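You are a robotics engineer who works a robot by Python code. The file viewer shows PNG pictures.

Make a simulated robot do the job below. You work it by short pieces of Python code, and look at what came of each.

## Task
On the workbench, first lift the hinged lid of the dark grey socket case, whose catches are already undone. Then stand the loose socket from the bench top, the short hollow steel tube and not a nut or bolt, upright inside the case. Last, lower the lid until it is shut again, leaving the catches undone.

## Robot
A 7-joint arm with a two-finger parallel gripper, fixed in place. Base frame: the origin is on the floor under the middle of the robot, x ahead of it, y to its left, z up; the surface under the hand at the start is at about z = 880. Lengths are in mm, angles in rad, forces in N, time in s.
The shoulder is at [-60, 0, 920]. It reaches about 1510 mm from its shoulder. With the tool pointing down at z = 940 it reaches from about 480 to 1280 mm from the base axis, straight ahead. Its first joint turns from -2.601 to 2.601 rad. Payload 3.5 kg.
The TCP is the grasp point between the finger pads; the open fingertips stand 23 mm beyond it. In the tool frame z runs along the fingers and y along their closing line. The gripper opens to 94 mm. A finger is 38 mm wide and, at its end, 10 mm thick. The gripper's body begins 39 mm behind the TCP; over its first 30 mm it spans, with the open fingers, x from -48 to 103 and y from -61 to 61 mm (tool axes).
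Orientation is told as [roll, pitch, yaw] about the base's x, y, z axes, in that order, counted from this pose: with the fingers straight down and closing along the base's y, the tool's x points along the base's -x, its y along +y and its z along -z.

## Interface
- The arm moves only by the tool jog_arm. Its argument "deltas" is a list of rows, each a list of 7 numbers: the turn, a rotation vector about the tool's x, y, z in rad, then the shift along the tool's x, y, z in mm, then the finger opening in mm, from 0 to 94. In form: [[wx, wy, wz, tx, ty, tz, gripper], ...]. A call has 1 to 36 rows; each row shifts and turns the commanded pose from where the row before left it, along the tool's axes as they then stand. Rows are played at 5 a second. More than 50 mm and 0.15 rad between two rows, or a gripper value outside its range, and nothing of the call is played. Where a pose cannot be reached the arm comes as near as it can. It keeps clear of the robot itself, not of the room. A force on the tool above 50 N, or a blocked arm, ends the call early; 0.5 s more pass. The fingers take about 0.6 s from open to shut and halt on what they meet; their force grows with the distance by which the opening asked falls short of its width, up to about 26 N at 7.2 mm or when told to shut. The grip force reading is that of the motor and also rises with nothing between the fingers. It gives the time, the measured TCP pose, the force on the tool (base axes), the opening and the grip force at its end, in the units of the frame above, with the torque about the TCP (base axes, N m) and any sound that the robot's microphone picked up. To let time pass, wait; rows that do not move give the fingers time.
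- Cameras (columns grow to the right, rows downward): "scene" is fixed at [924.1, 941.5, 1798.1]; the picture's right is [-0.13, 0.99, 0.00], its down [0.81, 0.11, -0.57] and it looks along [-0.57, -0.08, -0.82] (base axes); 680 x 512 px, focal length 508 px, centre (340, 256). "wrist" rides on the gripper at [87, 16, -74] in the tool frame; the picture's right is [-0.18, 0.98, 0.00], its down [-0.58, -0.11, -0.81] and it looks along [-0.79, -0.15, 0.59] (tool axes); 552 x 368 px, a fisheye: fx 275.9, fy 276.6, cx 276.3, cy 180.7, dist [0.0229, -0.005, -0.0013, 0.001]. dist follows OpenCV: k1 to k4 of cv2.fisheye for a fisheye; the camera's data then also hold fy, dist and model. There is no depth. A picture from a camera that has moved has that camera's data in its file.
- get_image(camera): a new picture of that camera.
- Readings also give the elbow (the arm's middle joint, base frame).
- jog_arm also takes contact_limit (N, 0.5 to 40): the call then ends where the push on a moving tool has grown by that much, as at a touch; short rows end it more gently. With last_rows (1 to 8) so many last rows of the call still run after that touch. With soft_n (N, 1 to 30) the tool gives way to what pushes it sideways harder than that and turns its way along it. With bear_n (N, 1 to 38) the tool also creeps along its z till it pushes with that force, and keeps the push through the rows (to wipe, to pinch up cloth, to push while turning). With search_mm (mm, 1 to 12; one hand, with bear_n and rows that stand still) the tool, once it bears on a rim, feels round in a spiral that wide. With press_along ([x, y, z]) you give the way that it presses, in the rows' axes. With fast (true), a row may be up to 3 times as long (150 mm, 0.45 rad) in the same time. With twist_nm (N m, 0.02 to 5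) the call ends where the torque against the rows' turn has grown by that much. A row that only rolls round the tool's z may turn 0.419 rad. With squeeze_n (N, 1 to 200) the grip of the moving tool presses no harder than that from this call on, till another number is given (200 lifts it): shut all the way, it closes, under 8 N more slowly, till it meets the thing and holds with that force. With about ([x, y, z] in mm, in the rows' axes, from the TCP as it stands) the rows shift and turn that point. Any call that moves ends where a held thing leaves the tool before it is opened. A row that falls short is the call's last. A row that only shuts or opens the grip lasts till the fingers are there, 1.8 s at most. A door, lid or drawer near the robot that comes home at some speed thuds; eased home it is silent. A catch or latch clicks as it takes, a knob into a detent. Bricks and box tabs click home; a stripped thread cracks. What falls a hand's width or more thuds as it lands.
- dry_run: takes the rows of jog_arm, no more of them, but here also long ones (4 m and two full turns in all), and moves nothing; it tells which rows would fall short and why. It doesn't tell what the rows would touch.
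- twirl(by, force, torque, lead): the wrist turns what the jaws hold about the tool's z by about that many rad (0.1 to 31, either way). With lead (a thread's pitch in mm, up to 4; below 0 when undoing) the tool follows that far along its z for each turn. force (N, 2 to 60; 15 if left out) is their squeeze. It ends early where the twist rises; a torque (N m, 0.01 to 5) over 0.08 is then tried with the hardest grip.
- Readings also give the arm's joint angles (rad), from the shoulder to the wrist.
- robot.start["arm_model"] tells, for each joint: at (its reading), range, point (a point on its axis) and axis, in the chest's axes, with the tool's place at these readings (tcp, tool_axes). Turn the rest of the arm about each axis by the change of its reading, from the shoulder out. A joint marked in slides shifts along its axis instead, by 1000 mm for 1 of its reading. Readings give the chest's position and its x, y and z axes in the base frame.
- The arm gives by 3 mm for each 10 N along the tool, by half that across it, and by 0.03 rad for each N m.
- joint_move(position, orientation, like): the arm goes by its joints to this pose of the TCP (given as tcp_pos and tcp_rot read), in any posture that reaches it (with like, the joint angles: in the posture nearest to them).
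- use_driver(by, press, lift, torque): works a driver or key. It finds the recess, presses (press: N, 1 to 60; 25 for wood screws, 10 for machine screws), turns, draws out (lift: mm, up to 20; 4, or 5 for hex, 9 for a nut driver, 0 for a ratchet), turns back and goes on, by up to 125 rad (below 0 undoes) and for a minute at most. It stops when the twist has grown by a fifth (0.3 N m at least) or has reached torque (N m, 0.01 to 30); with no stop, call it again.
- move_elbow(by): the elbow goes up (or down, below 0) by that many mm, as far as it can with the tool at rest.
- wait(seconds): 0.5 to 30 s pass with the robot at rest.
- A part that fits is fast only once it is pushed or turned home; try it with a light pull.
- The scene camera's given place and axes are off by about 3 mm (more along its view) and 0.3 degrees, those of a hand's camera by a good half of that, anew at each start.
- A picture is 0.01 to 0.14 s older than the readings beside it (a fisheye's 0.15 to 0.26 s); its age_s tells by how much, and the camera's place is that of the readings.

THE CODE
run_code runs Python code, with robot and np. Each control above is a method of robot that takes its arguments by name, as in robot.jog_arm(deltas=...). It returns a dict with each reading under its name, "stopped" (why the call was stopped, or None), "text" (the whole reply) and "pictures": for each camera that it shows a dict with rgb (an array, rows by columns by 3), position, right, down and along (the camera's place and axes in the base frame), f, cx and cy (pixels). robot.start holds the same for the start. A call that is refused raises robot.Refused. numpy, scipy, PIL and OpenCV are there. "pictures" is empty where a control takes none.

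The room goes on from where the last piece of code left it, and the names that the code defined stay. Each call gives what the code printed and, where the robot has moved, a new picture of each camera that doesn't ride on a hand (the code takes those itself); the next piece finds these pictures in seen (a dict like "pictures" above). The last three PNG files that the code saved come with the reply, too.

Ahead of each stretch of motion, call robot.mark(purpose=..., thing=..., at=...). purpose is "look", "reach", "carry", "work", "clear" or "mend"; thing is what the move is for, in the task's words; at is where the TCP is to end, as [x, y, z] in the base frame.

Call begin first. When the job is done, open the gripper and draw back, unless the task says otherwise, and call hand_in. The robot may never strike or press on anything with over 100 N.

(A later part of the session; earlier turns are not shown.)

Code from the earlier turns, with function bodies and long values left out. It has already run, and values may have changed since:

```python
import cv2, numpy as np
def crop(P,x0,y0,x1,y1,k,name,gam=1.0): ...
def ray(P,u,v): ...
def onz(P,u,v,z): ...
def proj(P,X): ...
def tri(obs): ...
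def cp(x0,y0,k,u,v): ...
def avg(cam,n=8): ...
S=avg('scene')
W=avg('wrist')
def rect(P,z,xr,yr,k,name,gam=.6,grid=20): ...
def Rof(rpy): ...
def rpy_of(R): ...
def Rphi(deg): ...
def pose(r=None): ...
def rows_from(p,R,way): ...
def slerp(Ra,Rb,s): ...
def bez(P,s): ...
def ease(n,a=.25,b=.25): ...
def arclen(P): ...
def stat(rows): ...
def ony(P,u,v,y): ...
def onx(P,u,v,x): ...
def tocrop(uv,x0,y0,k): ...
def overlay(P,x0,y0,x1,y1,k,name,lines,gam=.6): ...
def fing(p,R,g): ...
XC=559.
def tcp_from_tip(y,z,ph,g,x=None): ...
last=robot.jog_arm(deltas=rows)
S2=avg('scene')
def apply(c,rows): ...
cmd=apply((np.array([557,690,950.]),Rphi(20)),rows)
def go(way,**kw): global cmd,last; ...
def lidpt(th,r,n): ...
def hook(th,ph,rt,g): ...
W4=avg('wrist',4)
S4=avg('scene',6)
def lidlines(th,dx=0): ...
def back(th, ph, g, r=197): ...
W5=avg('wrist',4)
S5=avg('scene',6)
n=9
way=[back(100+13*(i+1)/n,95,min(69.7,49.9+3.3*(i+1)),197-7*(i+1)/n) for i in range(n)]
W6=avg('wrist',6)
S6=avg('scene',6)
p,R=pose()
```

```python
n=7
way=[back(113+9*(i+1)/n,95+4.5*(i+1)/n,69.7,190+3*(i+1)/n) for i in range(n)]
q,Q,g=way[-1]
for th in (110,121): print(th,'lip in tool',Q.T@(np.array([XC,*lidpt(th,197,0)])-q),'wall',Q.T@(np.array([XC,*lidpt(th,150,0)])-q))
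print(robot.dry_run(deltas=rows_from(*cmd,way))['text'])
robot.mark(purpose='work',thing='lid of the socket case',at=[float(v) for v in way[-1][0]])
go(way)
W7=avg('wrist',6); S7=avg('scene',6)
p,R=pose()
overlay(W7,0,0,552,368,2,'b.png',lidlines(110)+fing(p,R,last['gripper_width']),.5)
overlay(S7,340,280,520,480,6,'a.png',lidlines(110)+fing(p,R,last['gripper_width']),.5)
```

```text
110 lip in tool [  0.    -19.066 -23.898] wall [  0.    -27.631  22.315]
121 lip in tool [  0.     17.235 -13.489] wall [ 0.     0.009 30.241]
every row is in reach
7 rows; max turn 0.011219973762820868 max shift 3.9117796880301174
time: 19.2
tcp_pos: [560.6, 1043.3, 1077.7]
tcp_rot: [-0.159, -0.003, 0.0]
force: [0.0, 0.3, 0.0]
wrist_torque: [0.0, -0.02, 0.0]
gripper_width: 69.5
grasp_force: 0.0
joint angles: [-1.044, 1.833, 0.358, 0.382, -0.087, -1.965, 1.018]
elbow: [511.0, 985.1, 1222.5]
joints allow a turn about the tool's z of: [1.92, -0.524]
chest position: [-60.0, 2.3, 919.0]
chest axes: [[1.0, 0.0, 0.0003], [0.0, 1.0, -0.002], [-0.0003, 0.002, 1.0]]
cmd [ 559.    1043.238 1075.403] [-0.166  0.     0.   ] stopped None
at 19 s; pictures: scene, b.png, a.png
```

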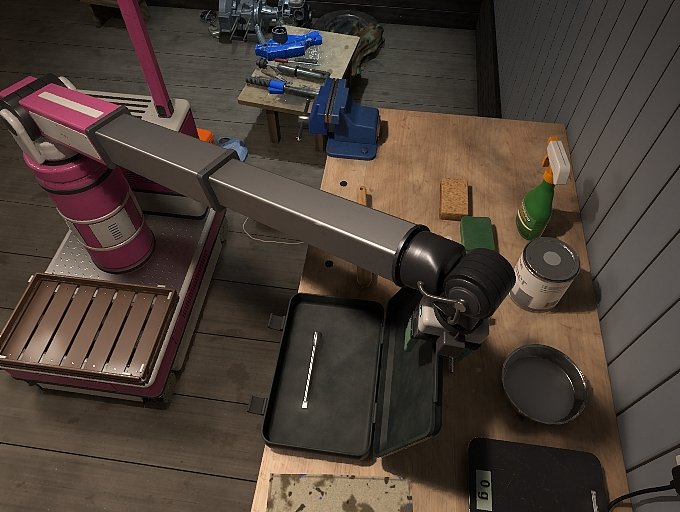

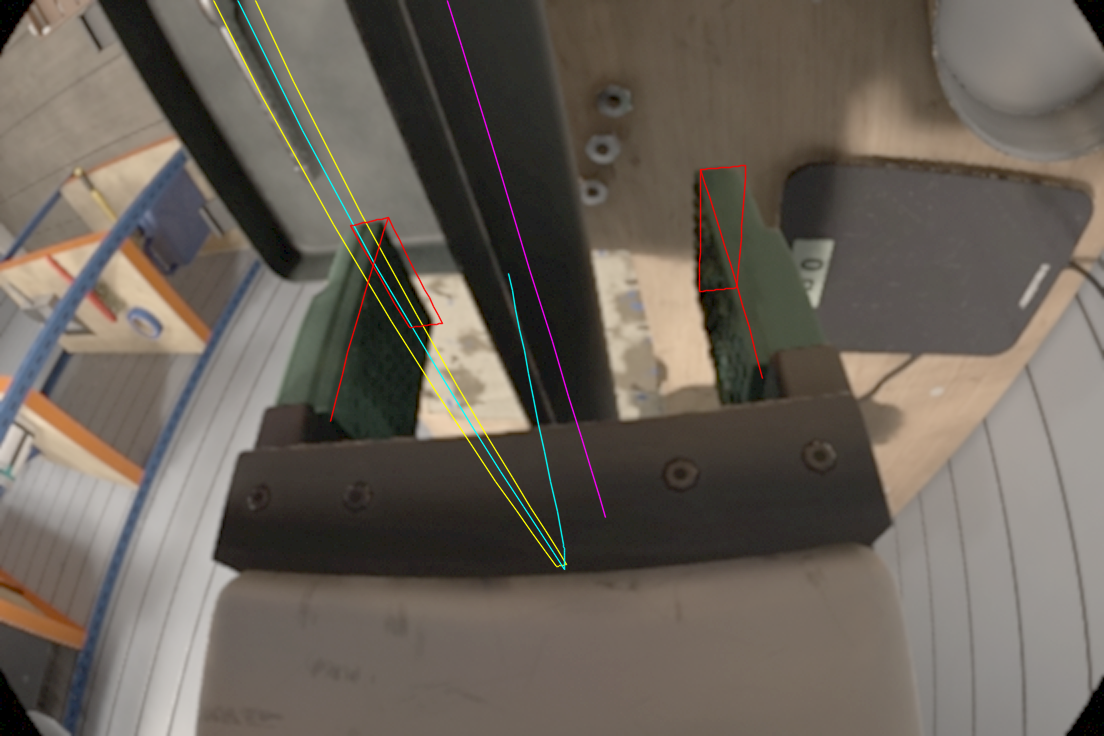

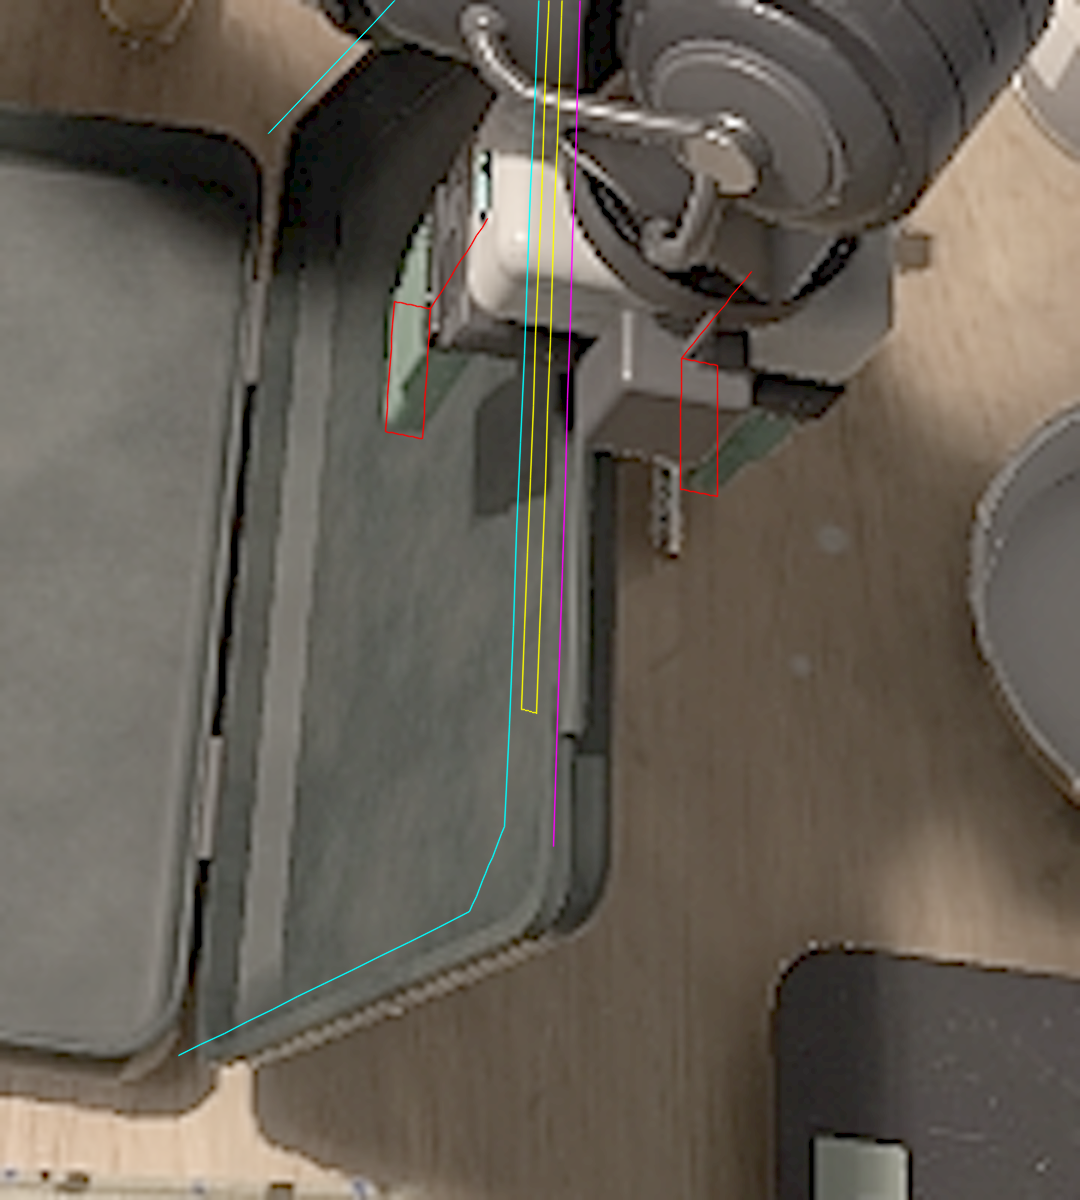

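```python
def circ(c,r,z,col=(255,255,0)): return ([(c[0]+r*np.cos(a),c[1]+r*np.sin(a),z) for a in np.linspace(0,2*np.pi,25)],col)
crop(S,430,190,600,340,7,'a.png',.7)
p2,R2=np.array([558.6,752.5,937.2]),Rof([1.227,0,.001])
def box(p,R,xr,yr,zr,col=(255,0,0)):
    out=[]
    for z in zr: out.append(([p+R@np.array(v) for v in [(xr[0],yr[0],z),(xr[1],yr[0],z),(xr[1],yr[1],z),(xr[0],yr[1],z),(xr[0],yr[0],z)]],col))
    for x in xr:
        for y in yr: out.append(([p+R@np.array((x,y,z)) for z in zr],col))
    return out
BX=[((-22,22),(-54,54),(-55,-39)),((-27,27),(-52,52),(-82,-55)),((-48,-25),(-17,17),(-82,-50)),((72,103),(0,34),(-95,-58))]
off=np.array([-3.5,-.5,0])
overlay(S2,110,250,300,410,6,'b.png',sum([box(p2+off,R2,*b) for b in BX],[]),.6)
crop(W,280,20,440,190,6,'c.png',.7)
```

```text
at 19 s; pictures: a.png, b.png, c.png
```

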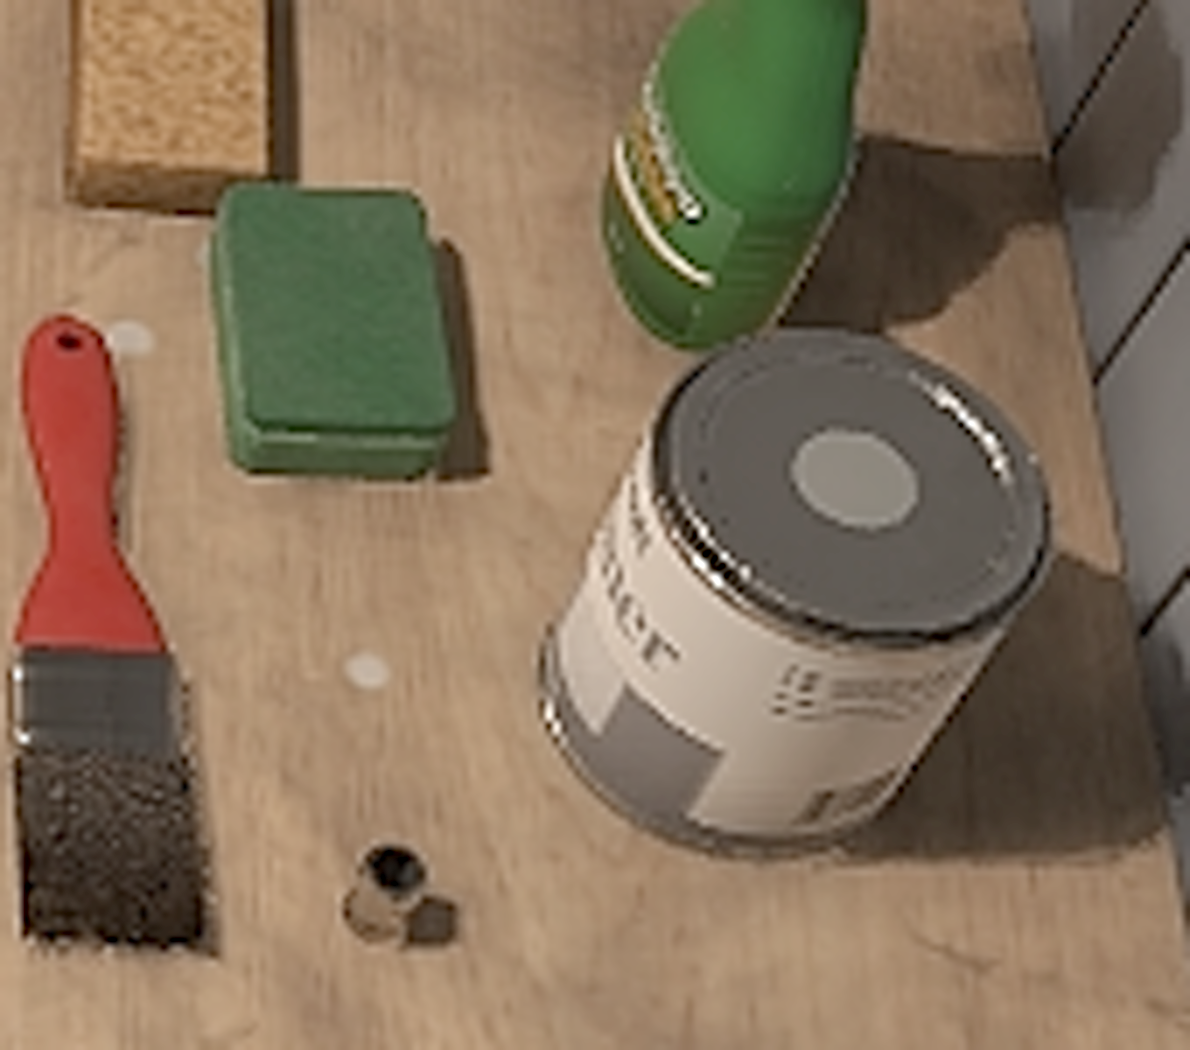

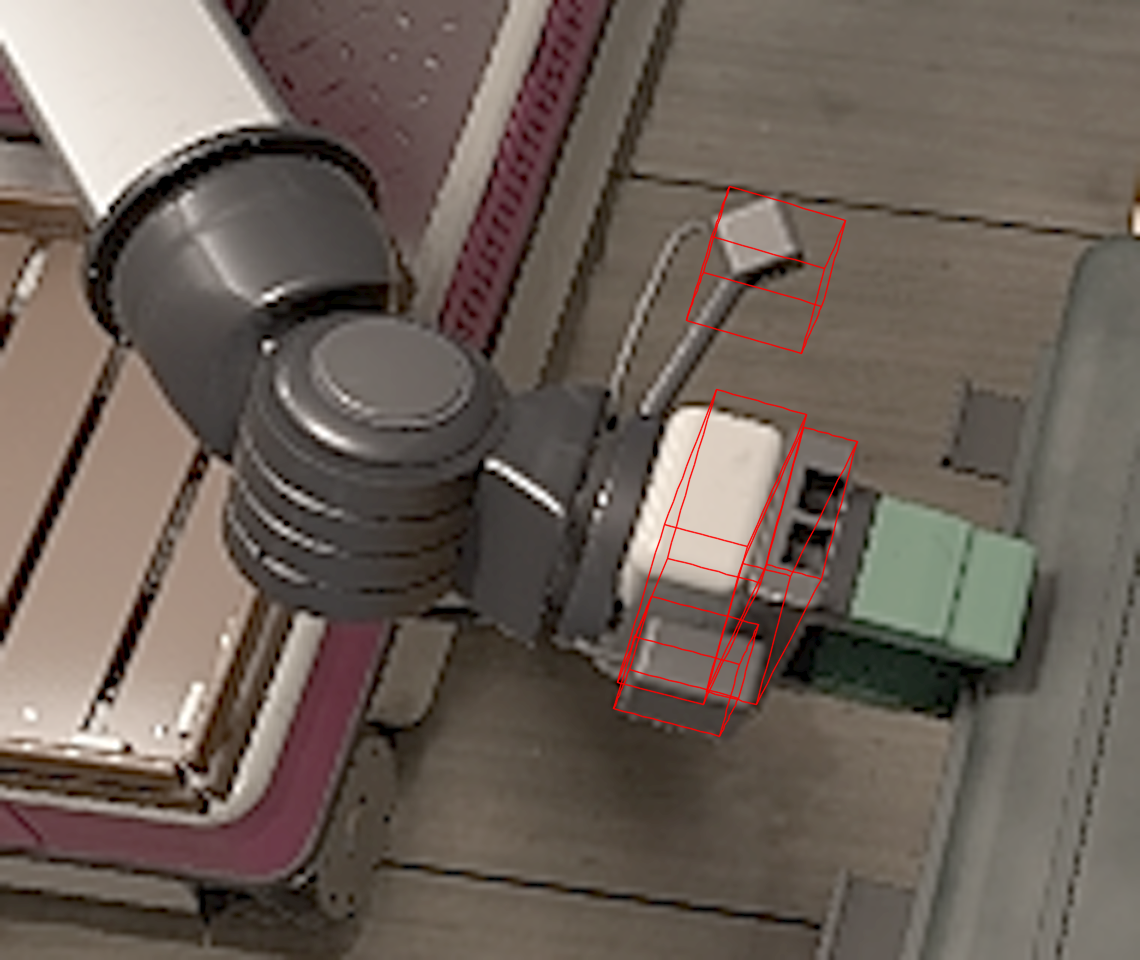

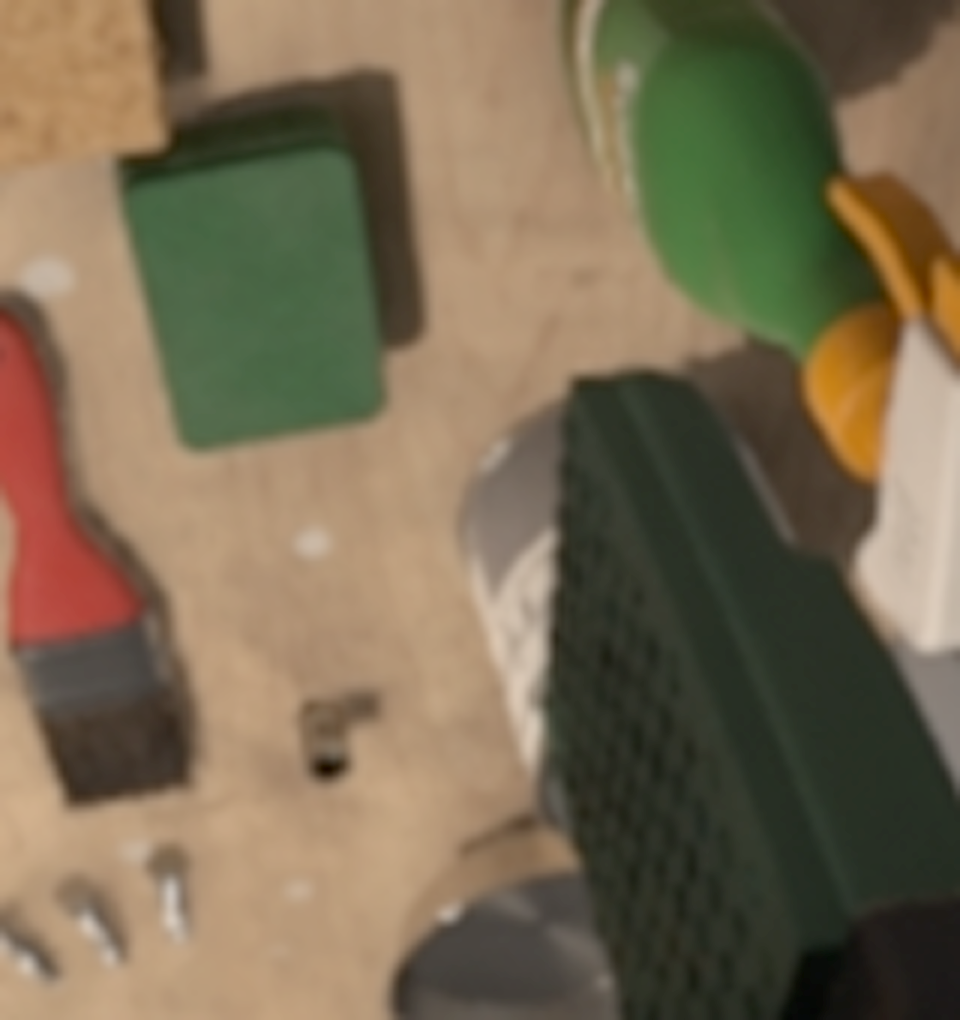

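```python
from scipy.optimize import least_squares
from scipy.spatial import cKDTree
def fitc(pts):
    pts=np.array(pts)[:,:2]; r=least_squares(lambda a:np.linalg.norm(pts-a[:2],axis=1)-a[2],[*pts.mean(0),30]); return r.x
print('tin base',fitc([onz(S,*cp(430,190,7,*uv),880) for uv in [(545,630),(538,690),(570,765),(650,830),(760,858),(850,845)]]))
for z in (980,990,1000,1010): print(z,fitc([onz(S,*cp(430,190,7,*uv),z) for uv in [(650,450),(700,360),(820,327),(950,370),(1048,510),(1010,605),(900,637),(760,600)]]))
print('sock top',tri([(S,*cp(430,190,7,393,868)),(W,*cp(280,20,6,328,767))]))
for z in (904,906,908): print(fitc([onz(S,*cp(430,190,7,*uv),z) for uv in [(361,866),(392,843),(425,870),(396,894)]]))
print(fitc([onz(S,*cp(430,190,7,*uv),880) for uv in [(344,912),(352,934),(378,945),(403,935)]]))
print('sponge',tri([(S,*cp(430,190,7,450,425)),(W,*cp(280,20,6,380,412))]))
print('dish',fitc([onz(S,*uv,905) for uv in [(502,375),(535,344),(588,390),(555,424)]]))
print('brush',onz(S,*cp(430,190,7,205,940),885),onz(S,*cp(430,190,7,170,660),890))
print('spray top',tri([(S,561,183),(W,*cp(0,0,2,880,252))]))
def boxpts(xr,yr,zr,d=5):
    ax=[np.linspace(a,b,max(2,int(abs(b-a)/d)+1)) for a,b in (xr,yr,zr)]
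    return np.stack(np.meshgrid(*ax),-1).reshape(-1,3)
def cylpts(A,B,r,d=5):
    A,B=np.array(A,float),np.array(B,float); L=np.linalg.norm(B-A); u=(B-A)/L; a=np.cross(u,[.3,.5,.81]); a/=np.linalg.norm(a); b=np.cross(u,a)
    an=np.linspace(0,2*np.pi,int(2*np.pi*r/d)+2); ring=np.outer(np.cos(an),a)+np.outer(np.sin(an),b)
    return np.vstack([A+u*s+r*ring for s in np.linspace(0,L,int(L/d)+2)]+[E+rr*ring for E in (A,B) for rr in np.arange(0,r,d)])
def lidcloud(th):
    b=boxpts((411,710),(0,191),(0,26),4); b=np.vstack([b,boxpts((452,667),(191,197),(3,8),4)])
    return np.array([(x,*lidpt(th,r,n)) for x,r,n in b])
SH=np.array([-60,0,920.])
def handpts(g):
    return np.vstack([boxpts((-22,22),(-54,54),(-55,-39)),boxpts((-27,27),(-52,52),(-90,-55)),boxpts((-48,-25),(-17,17),(-82,-50)),boxpts((78,103),(0,34),(-95,-62)),
      cylpts((90,16,-80),(30,5,-98),6),cylpts((0,0,-90),(0,0,-140),42),boxpts((-19,19),(g/2,g/2+10),(3,23),3),boxpts((-19,19),(-g/2-10,-g/2),(3,23),3),boxpts((-19,19),(g/2,g/2+14),(-39,3),3),boxpts((-19,19),(-g/2-14,-g/2),(-39,3),3)])
def robotpts(p,R,g):
    w=p-172*R[:,2]; u=(w-SH)/np.linalg.norm(w-SH); ax=np.cross(u,R[:,2]); ax/=np.linalg.norm(ax)
    return np.vstack([p+handpts(g)@R.T,cylpts(w-48*ax,w+48*ax,42),cylpts(w-62*ax,w+62*ax,10),cylpts(w-115*u,w-30*u,52),cylpts(w-500*u,w-115*u,48,8)])
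```

```text
tin base [ 315.878 1270.758   55.913]
980 [ 304.168 1275.197   53.522]
990 [ 311.745 1271.118   52.868]
1000 [ 319.323 1267.039   52.214]
1010 [ 326.901 1262.96    51.559]
sock top (array([ 403.704, 1160.029,  906.249]), [array([-1.609, -0.136]), array([1.341, 0.123])])
[ 402.39  1163.676    8.637]
[ 403.557 1163.179    8.618]
[ 404.724 1162.682    8.598]
[ 405.488 1164.045    9.002]
sponge (array([ 246.572, 1181.116,  908.735]), [array([-1.572, -0.06 ]), array([1.754, 0.146])])
dish [ 532.176 1266.055   76.305]
brush [ 422.111 1114.295  885.   ] [ 331.476 1102.837  890.   ]
spray top (array([ 192.371, 1276.548, 1076.067]), [array([ 1.588, -0.507]), array([-2.214, -0.512])])
at 19 s; pictures: none, as the robot has not moved
```

```python
OB=dict(lid=lidcloud(113),tin=cylpts((318,1269,880),(318,1269,998),55,4),sponge=boxpts((160,250),(1115,1190),(880,911)),dish=cylpts((535,1265,880),(535,1265,912),78),
 brush=boxpts((215,427),(1060,1116),(880,897)),spray=boxpts((90,200),(1235,1315),(880,1115),8),
 base=np.vstack([boxpts((412,418),(773,958),(880,919),3),boxpts((703,709),(773,958),(880,919),3),boxpts((412,709),(773,779),(880,919),3),boxpts((412,709),(951,958),(880,919),3)]))
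TR={k:cKDTree(v) for k,v in OB.items()}
def clear(p,R,g):
    P=robotpts(np.array(p,float),R,g); return {k:round(float(min(150,t.query(P,distance_upper_bound=150)[0].min()))) for k,t in TR.items()}
def Rg(tilt,yaw): return Rof([0,-np.radians(tilt),np.radians(yaw)])
print(Rg(15,0)[:,2])
for tilt in (0,8,12,15):
    for yaw in (0,-20):
        print(tilt,yaw,clear((406,1162,911),Rg(tilt,yaw),40))
for uv in [(390,605),(338,912)]: print('bar',onz(S4,*cp(220,180,4,*uv),891))
print('floor corner',tri([(S4,*cp(220,180,4,338,900)),(W4,*cp(0,0,2,353,151))]))
```

```text
[ 0.259  0.    -0.966]
0 0 {'lid': 0, 'tin': 18, 'sponge': 82, 'dish': 52, 'brush': 16, 'spray': 110, 'base': 113}
0 -20 {'lid': 0, 'tin': 1, 'sponge': 86, 'dish': 48, 'brush': 11, 'spray': 116, 'base': 113}
8 0 {'lid': 13, 'tin': 18, 'sponge': 65, 'dish': 52, 'brush': 15, 'spray': 99, 'base': 123}
8 -20 {'lid': 14, 'tin': 1, 'sponge': 71, 'dish': 48, 'brush': 10, 'spray': 103, 'base': 123}
12 0 {'lid': 23, 'tin': 15, 'sponge': 58, 'dish': 50, 'brush': 14, 'spray': 94, 'base': 127}
12 -20 {'lid': 25, 'tin': 1, 'sponge': 64, 'dish': 48, 'brush': 10, 'spray': 98, 'base': 128}
15 0 {'lid': 31, 'tin': 12, 'sponge': 52, 'dish': 50, 'brush': 14, 'spray': 91, 'base': 131}
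15 -20 {'lid': 34, 'tin': 1, 'sponge': 59, 'dish': 48, 'brush': 10, 'spray': 94, 'base': 131}
bar [478.618 835.511 891.   ]
bar [633.101 836.765 891.   ]
floor corner (array([626.313, 834.47 , 888.568]), [array([-0.551, -0.395]), array([0.887, 0.012])])
at 19 s; pictures: none, as the robot has not moved
```

```python
for tilt,yaw in [(13,6),(13,12),(14,18),(15,25)]: print(tilt,yaw,clear((406,1162,911),Rg(tilt,yaw),40))
RG=Rg(14,12)
G=np.array([406,1162,911.])
pre=G+[0,-3,55]
p,R=cmd
f,L=arclen([p,(545,1052,1215),(385,1110,1230),(400,1155,1090),pre]); print(L)
def sm(x): x=np.clip(x,0,1); return x*x*(3-2*x)
way=[(f(s),slerp(R,RG,sm(s/.7)),69.7-29.7*np.clip((s-.3)/.4,0,1)) for s in ease(16,.25,.35)]
for w in way: print(w[0].round(),round(w[2]),clear(*w))
rows=rows_from(*cmd,way); stat(rows); print(robot.dry_run(deltas=rows)['text'])
```

```text
13 6 {'lid': 24, 'tin': 15, 'sponge': 54, 'dish': 52, 'brush': 12, 'spray': 97, 'base': 128}
13 12 {'lid': 22, 'tin': 18, 'sponge': 53, 'dish': 53, 'brush': 11, 'spray': 103, 'base': 127}
14 18 {'lid': 22, 'tin': 22, 'sponge': 51, 'dish': 56, 'brush': 11, 'spray': 111, 'base': 127}
15 25 {'lid': 21, 'tin': 25, 'sponge': 50, 'dish': 58, 'brush': 10, 'spray': 123, 'base': 126}
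411.0317065500476
[ 558. 1044. 1080.] 70 {'lid': 16, 'tin': 150, 'sponge': 150, 'dish': 150, 'brush': 150, 'spray': 150, 'base': 150}
[ 556. 1045. 1093.] 70 {'lid': 19, 'tin': 150, 'sponge': 150, 'dish': 150, 'brush': 150, 'spray': 150, 'base': 150}
[ 550. 1048. 1115.] 70 {'lid': 19, 'tin': 150, 'sponge': 150, 'dish': 150, 'brush': 150, 'spray': 150, 'base': 150}
[ 535. 1054. 1143.] 70 {'lid': 36, 'tin': 150, 'sponge': 150, 'dish': 150, 'brush': 150, 'spray': 150, 'base': 150}
[ 510. 1066. 1166.] 70 {'lid': 50, 'tin': 150, 'sponge': 150, 'dish': 150, 'brush': 150, 'spray': 150, 'base': 150}
[ 479. 1082. 1177.] 65 {'lid': 58, 'tin': 150, 'sponge': 150, 'dish': 150, 'brush': 150, 'spray': 150, 'base': 150}
[ 448. 1100. 1170.] 59 {'lid': 53, 'tin': 150, 'sponge': 150, 'dish': 150, 'brush': 150, 'spray': 150, 'base': 150}
[ 426. 1118. 1148.] 52 {'lid': 44, 'tin': 150, 'sponge': 150, 'dish': 150, 'brush': 150, 'spray': 150, 'base': 150}
[ 412. 1132. 1117.] 46 {'lid': 38, 'tin': 119, 'sponge': 150, 'dish': 150, 'brush': 150, 'spray': 137, 'base': 150}
[ 406. 1143. 1082.] 40 {'lid': 46, 'tin': 88, 'sponge': 150, 'dish': 150, 'brush': 150, 'spray': 119, 'base': 150}
[ 403. 1150. 1047.] 40 {'lid': 36, 'tin': 63, 'sponge': 150, 'dish': 133, 'brush': 123, 'spray': 108, 'base': 150}
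[ 404. 1155. 1018.] 40 {'lid': 42, 'tin': 51, 'sponge': 146, 'dish': 106, 'brush': 94, 'spray': 105, 'base': 150}
[ 405. 1157.  995.] 40 {'lid': 45, 'tin': 39, 'sponge': 125, 'dish': 87, 'brush': 72, 'spray': 104, 'base': 150}
[ 405. 1158.  979.] 40 {'lid': 38, 'tin': 28, 'sponge': 109, 'dish': 74, 'brush': 56, 'spray': 104, 'base': 150}
[ 406. 1159.  969.] 40 {'lid': 33, 'tin': 24, 'sponge': 100, 'dish': 68, 'brush': 47, 'spray': 104, 'base': 150}
[ 406. 1159.  966.] 40 {'lid': 31, 'tin': 24, 'sponge': 97, 'dish': 66, 'brush': 44, 'spray': 104, 'base': 150}
16 rows; max turn 0.07004346150913134 max shift 36.60291738801485
every row is in reach
at 19 s; pictures: scene
```

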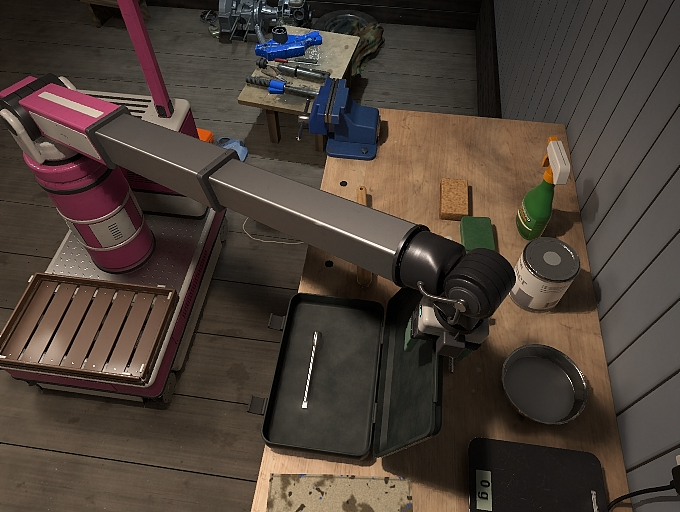

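```python
robot.mark(purpose='reach',thing='loose socket',at=[float(v) for v in G])
go(way)
W8=avg('wrist',6); S8=avg('scene',6)
p,R=pose()
sk=[circ((406,1162),9,907),circ((406,1162),9,880)]
overlay(W8,170,0,380,160,5,'b.png',sk+fing(p,R,last['gripper_width']),.7)
overlay(S8,380,170,600,370,5,'a.png',fing(p,R,last['gripper_width']),.7)
```

```text
16 rows; max turn 0.07004346150913134 max shift 36.60291738801485
time: 22.9
tcp_pos: [407.6, 1161.4, 968.9]
tcp_rot: [-0.001, -0.245, 0.208]
force: [-0.5, 0.0, 0.5]
wrist_torque: [0.01, 0.01, -0.01]
gripper_width: 40.4
grasp_force: 0.0
joint angles: [-1.215, 1.747, 0.342, 0.365, -0.204, -1.611, 0.984]
elbow: [334.2, 1055.8, 1122.3]
joints allow a turn about the tool's z of: [1.92, -3.84]
chest position: [-60.1, 2.4, 919.0]
chest axes: [[1.0, 0.0, 0.0004], [0.0, 1.0, -0.0021], [-0.0004, 0.0021, 1.0]]
cmd [ 406. 1159.  966.] [-0.    -0.244  0.209] stopped None
at 23 s; pictures: scene, b.png, a.png
```

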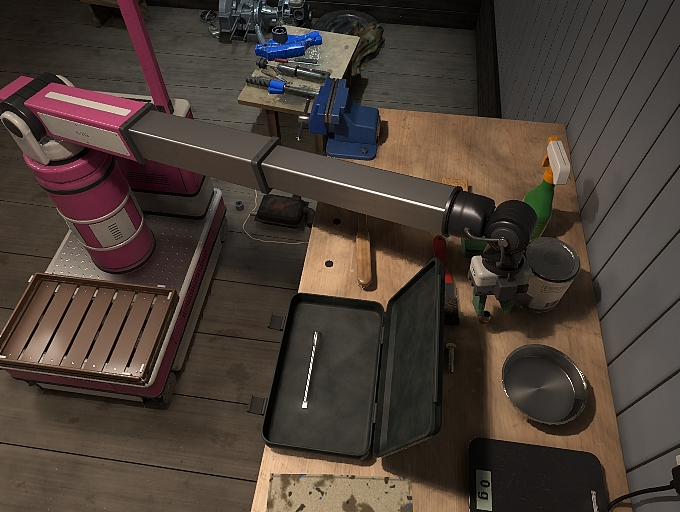

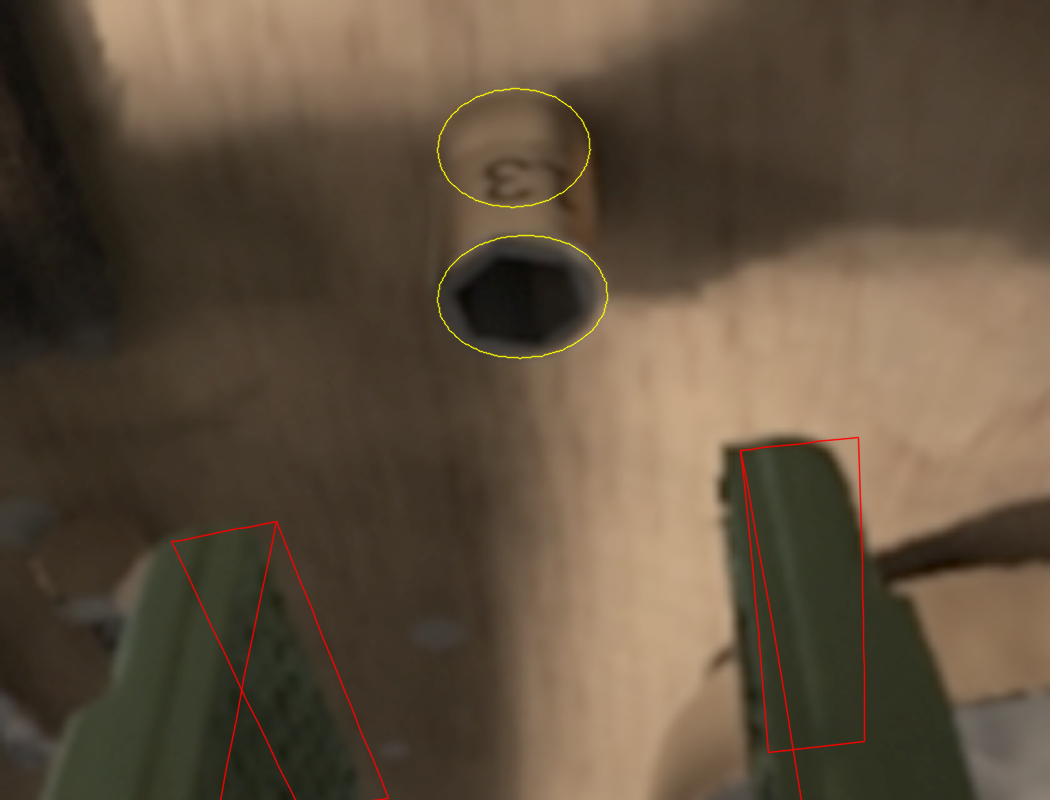

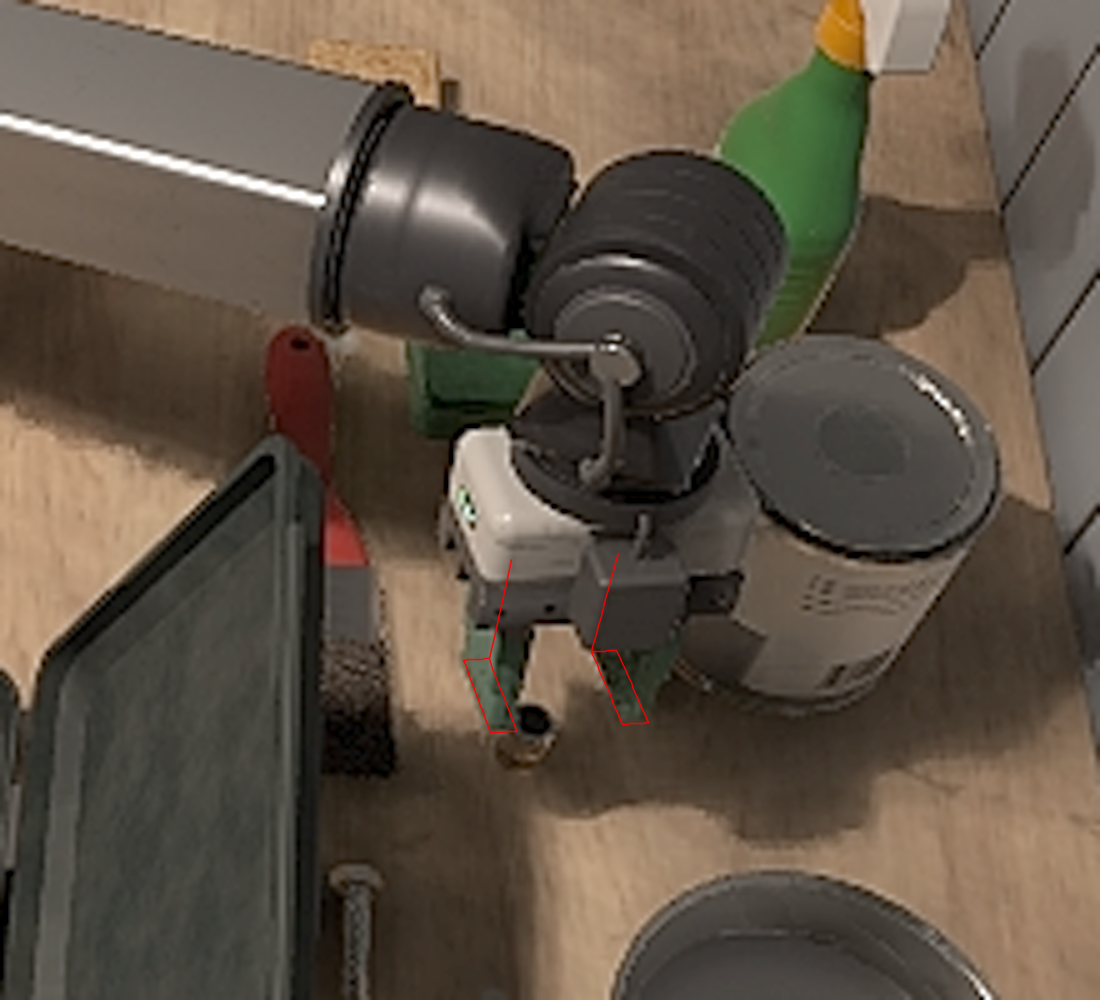

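```python
Gc=np.array([401.5,1160.7,909.5])
p,R=cmd
way=[(p+(Gc-p)*s,RG,40) for s in ease(6,.25,.6)]+[(Gc,RG,40),(Gc,RG,0)]
go(way,squeeze_n=18)
W9=avg('wrist',6); S9=avg('scene',6)
pg,Rgm=pose()
overlay(W9,170,30,380,220,5,'b.png',sk,.6)
```

```text
8 rows; max turn 5.583088217302025e-16 max shift 15.948115031152707
time: 25.7
tcp_pos: [402.4, 1160.5, 913.1]
tcp_rot: [0.001, -0.247, 0.208]
force: [0.3, -0.2, 0.3]
mean force: [0.11, -0.02, 0.45]
wrist_torque: [0.01, -0.02, -0.04]
gripper_width: 16.4
grasp_force: 15.3
joint angles: [-1.218, 1.703, 0.337, 0.358, -0.206, -1.567, 0.998]
elbow: [328.1, 1055.3, 1070.8]
joints allow a turn about the tool's z of: [1.92, -4.014]
chest position: [-60.1, 2.4, 919.0]
chest axes: [[1.0, 0.0, 0.0004], [0.0, 1.0, -0.0021], [-0.0004, 0.0021, 1.0]]
cmd [ 401.5 1160.7  909.5] [ 0.    -0.244  0.209] stopped None
at 26 s; pictures: scene, b.png
```

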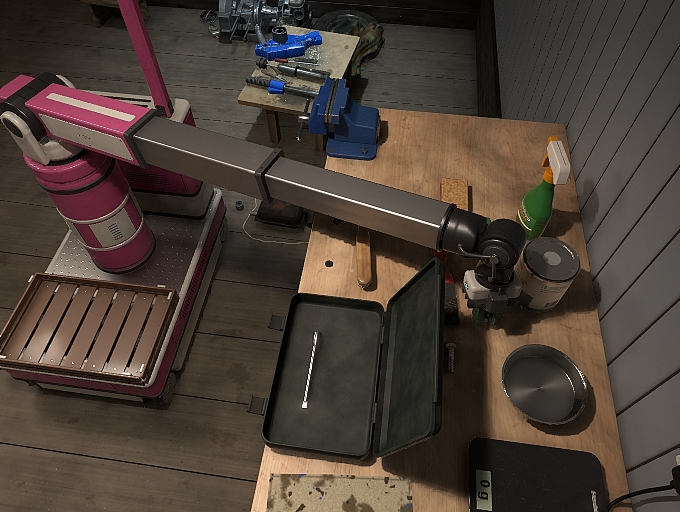

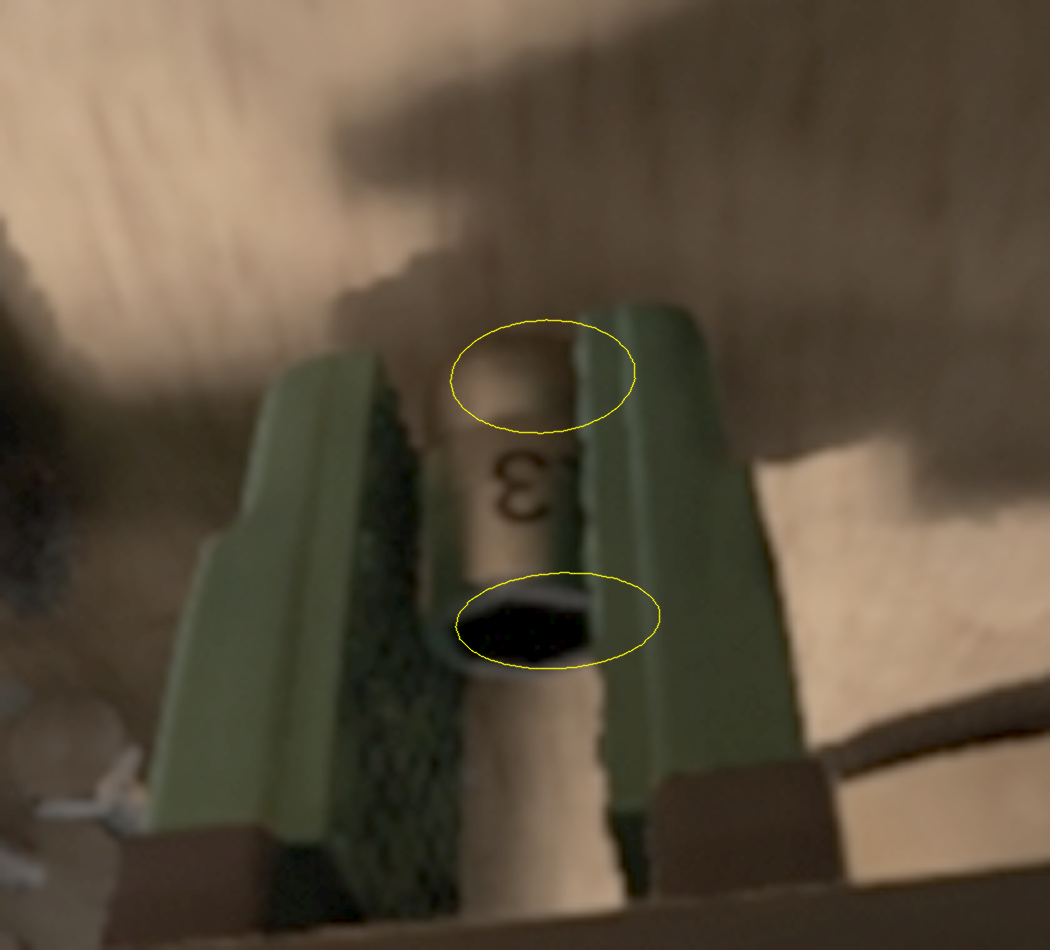

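```python
OB['wirebrush']=boxpts((80,400),(865,935),(880,935),8); OB['bar']=boxpts((478,638),(826,846),(883,902),4)
TR={k:cKDTree(v) for k,v in OB.items()}
# floor height from the far floor/wall edge seen by the wrist camera
for uv in [(450,447),(660,413)]: print('floor edge',[onz(W5,*cp(100,0,4,*uv),z) for z in (883,)])
print('bar end',tri([(S4,*cp(220,180,4,338,900)),(W4,*cp(0,0,2,353,151)),(W5,*cp(100,0,4,310,295)),(W6,*cp(0,0,2,316,170))]))
p,R=cmd
PL=np.array([500,893,930.])
f,L=arclen([p,(404,1160,1040),(290,1110,1010),(270,940,1020),(400,880,1030),(505,893,1040),PL]); print(L)
way=[(f(s),RG,0) for s in ease(22,.25,.35)]
for w in way:
    c=clear(w[0],w[1],17); print(w[0].round(),{k:v for k,v in c.items() if v<60})
rows=rows_from(*cmd,way); stat(rows); print(robot.dry_run(deltas=rows)['text'])
```

```text
floor edge [array([706.121, 852.986, 883.   ])]
floor edge [array([701.97 , 933.304, 883.   ])]
bar end (array([626.661, 834.355, 890.758]), [array([-0.719, -0.621]), array([0.483, 1.161]), array([ 0.78 , -1.342]), array([0.026, 0.345])])
502.15999538100255
[ 402. 1161.  912.] {'lid': 28, 'tin': 17, 'sponge': 49, 'brush': 21, 'wirebrush': 56}
[ 401. 1160.  921.] {'lid': 27, 'tin': 18, 'sponge': 56, 'brush': 24}
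[ 400. 1159.  936.] {'lid': 29, 'tin': 19, 'brush': 26}
[ 395. 1156.  956.] {'lid': 36, 'tin': 20, 'brush': 37}
[ 383. 1146.  978.] {'lid': 41, 'tin': 28, 'brush': 55}
[ 365. 1126.  996.] {'lid': 33, 'tin': 51}
[ 350. 1100. 1007.] {'lid': 38}
[ 339. 1070. 1013.] {'lid': 35}
[ 335. 1038. 1017.] {'lid': 39}
[ 338. 1006. 1019.] {'lid': 41}
[ 350.  976. 1021.] {'lid': 40}
[ 368.  949. 1022.] {'lid': 34}
[ 392.  927. 1021.] {'lid': 42, 'wirebrush': 59}
[ 419.  910. 1017.] {'lid': 52, 'wirebrush': 55}
[ 448.  899. 1009.] {'lid': 59, 'wirebrush': 57}
[472. 894. 997.] {'lid': 59}
[488. 893. 981.] {'lid': 54, 'base': 55, 'bar': 58}
[496. 893. 963.] {'lid': 47, 'base': 44, 'bar': 43}
[499. 893. 949.] {'lid': 41, 'base': 37, 'wirebrush': 49, 'bar': 33}
[500. 893. 938.] {'lid': 37, 'base': 35, 'wirebrush': 39, 'bar': 28}
[500. 893. 932.] {'lid': 34, 'base': 35, 'wirebrush': 32, 'bar': 26}
[500. 893. 930.] {'lid': 34, 'base': 34, 'wirebrush': 30, 'bar': 26}
22 rows; max turn 9.066594155289307e-18 max shift 32.48326038638284
every row is in reach
at 26 s; pictures: scene
```

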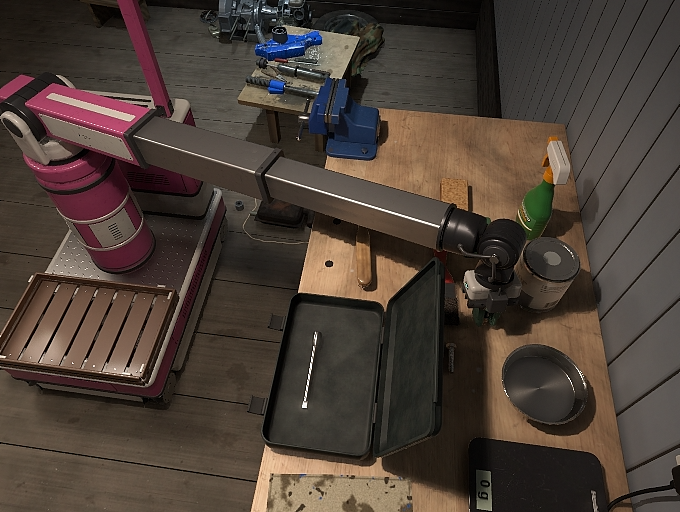

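```python
PL=np.array([520,893,924.])
f,L=arclen([p,(404,1160,1040),(290,1110,1010),(265,940,1020),(400,880,1030),(525,893,1040),PL])
way=[(f(s),RG,0) for s in ease(22,.25,.35)]
print([min(clear(w[0],w[1],17).values()) for w in way])
robot.mark(purpose='carry',thing='loose socket',at=[520,893,917])
go(way)
W10=avg('wrist',6); S10=avg('scene',6)
p,R=pose(); d=p-pg
overlay(W10,170,30,380,220,5,'b.png',[circ((406+d[0],1162+d[1]),9,907+d[2]),circ((406+d[0],1162+d[1]),9,880+d[2])],.6)
crop(W10,0,0,552,368,2,'a.png',.6)
```

```text
[17, 18, 19, 20, 29, 33, 40, 37, 40, 41, 36, 33, 43, 54, 59, 57, 52, 39, 30, 27, 26, 24]
22 rows; max turn 9.066594155289307e-18 max shift 33.72171245420909
time: 30.4
tcp_pos: [520.6, 892.1, 924.1]
tcp_rot: [0.001, -0.247, 0.208]
force: [0.1, -0.1, -0.8]
wrist_torque: [0.01, -0.01, -0.02]
gripper_width: 16.4
grasp_force: 15.1
joint angles: [-1.021, 1.737, 0.244, 0.264, -0.176, -1.562, 0.799]
elbow: [429.5, 797.6, 1073.9]
joints allow a turn about the tool's z of: [2.094, -3.665]
chest position: [-60.0, 2.1, 919.0]
chest axes: [[1.0, 0.0, 0.0004], [0.0, 1.0, -0.0017], [-0.0004, 0.0017, 1.0]]
cmd [520. 893. 924.] [ 0.    -0.244  0.209] stopped None
at 30 s; pictures: scene, b.png, a.png
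```

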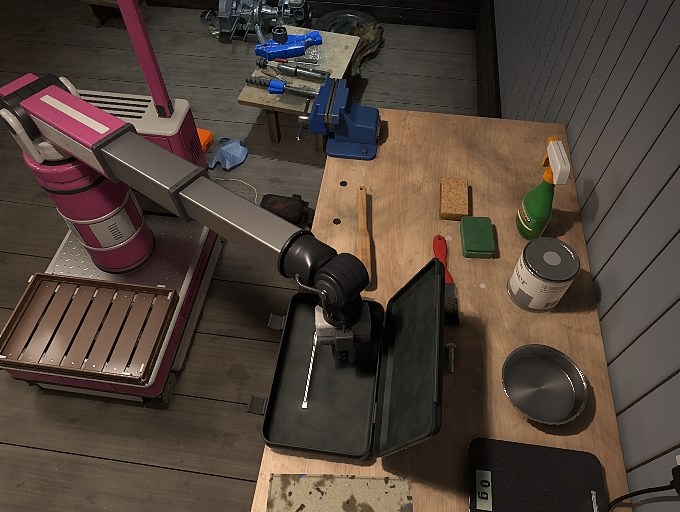

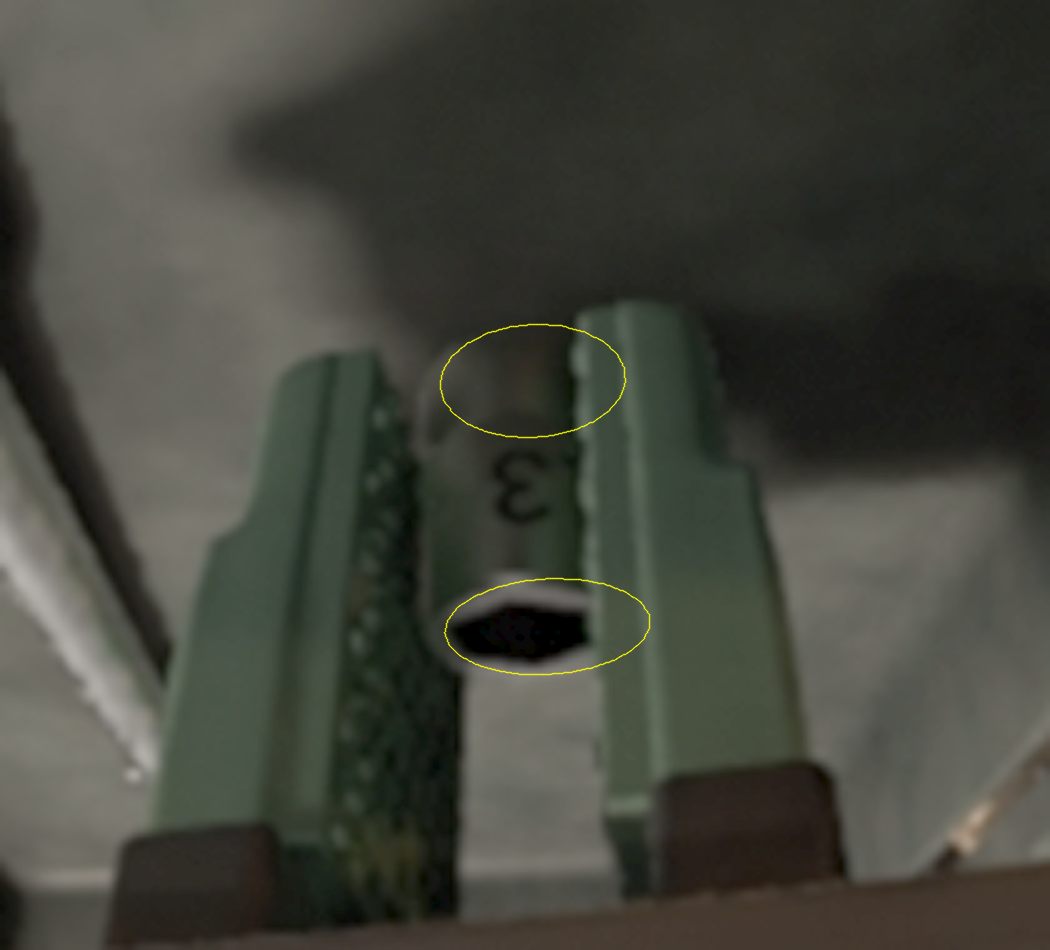

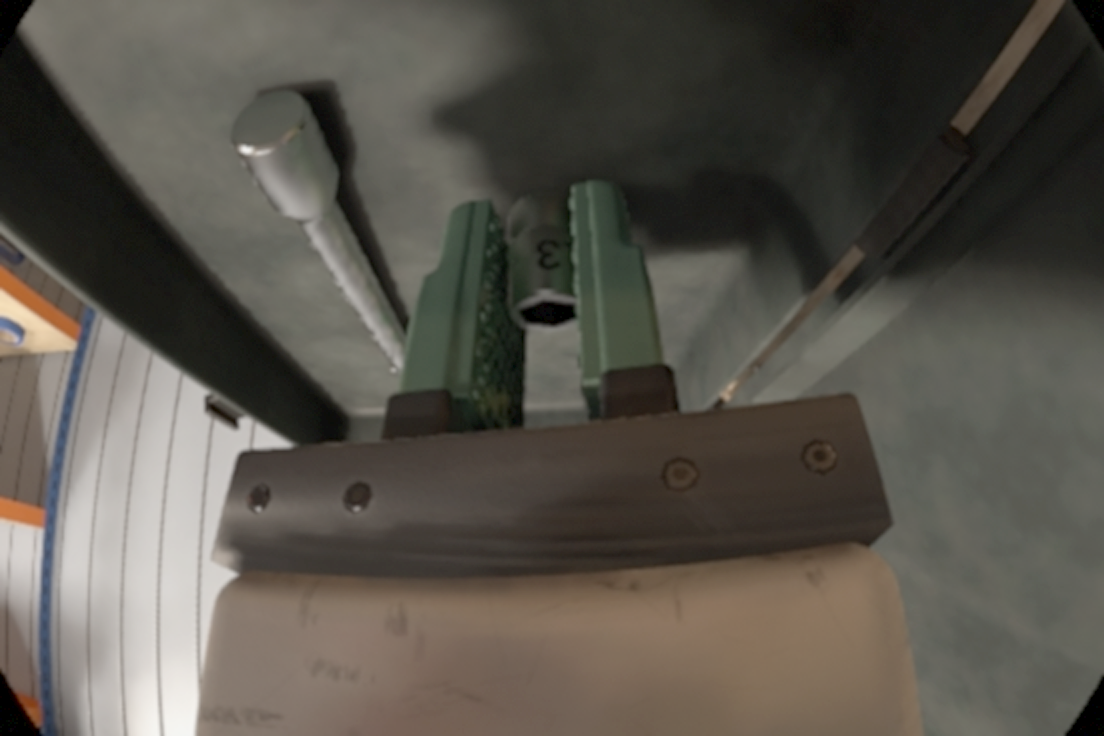

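```python
p,R=cmd
way=[(p-[0,0,d],RG,0) for d in np.cumsum([2,1.5]+[1.2]*9)]
go(way,contact_limit=2.5)
W11=avg('wrist',6)
p,R=pose(); d=p-pg
overlay(W11,170,30,380,220,5,'b.png',[circ((406+d[0],1162+d[1]),9,907+d[2]),circ((406+d[0],1162+d[1]),9,880+d[2])],.6)
```

```text
11 rows; max turn 8.302737806174553e-18 max shift 1.9999999999999962
time: 32.5
tcp_pos: [521.3, 892.5, 916.3]
tcp_rot: [0.001, -0.247, 0.208]
force: [0.6, 0.7, -0.4]
wrist_torque: [0.0, 0.0, 0.0]
gripper_width: 16.4
grasp_force: 15.7
joint angles: [-1.021, 1.73, 0.244, 0.264, -0.176, -1.557, 0.801]
elbow: [427.9, 797.9, 1071.5]
joints allow a turn about the tool's z of: [2.094, -3.665]
chest position: [-60.0, 2.0, 919.0]
chest axes: [[1.0, 0.0, 0.0004], [0.0, 1.0, -0.0017], [-0.0004, 0.0017, 1.0]]
stopped in row 8: the force on the tool changed by as much as was asked; the commanded pose now lies on the row's line, as far along as the tool got
cmd [521.3 892.5 916.3] [ 0.001 -0.247  0.208] stopped stopped in row 8: the force on the tool changed by as much as was asked; the commanded pose now lies on the row's line, as far along as the tool got
at 32 s; pictures: scene, b.png
```

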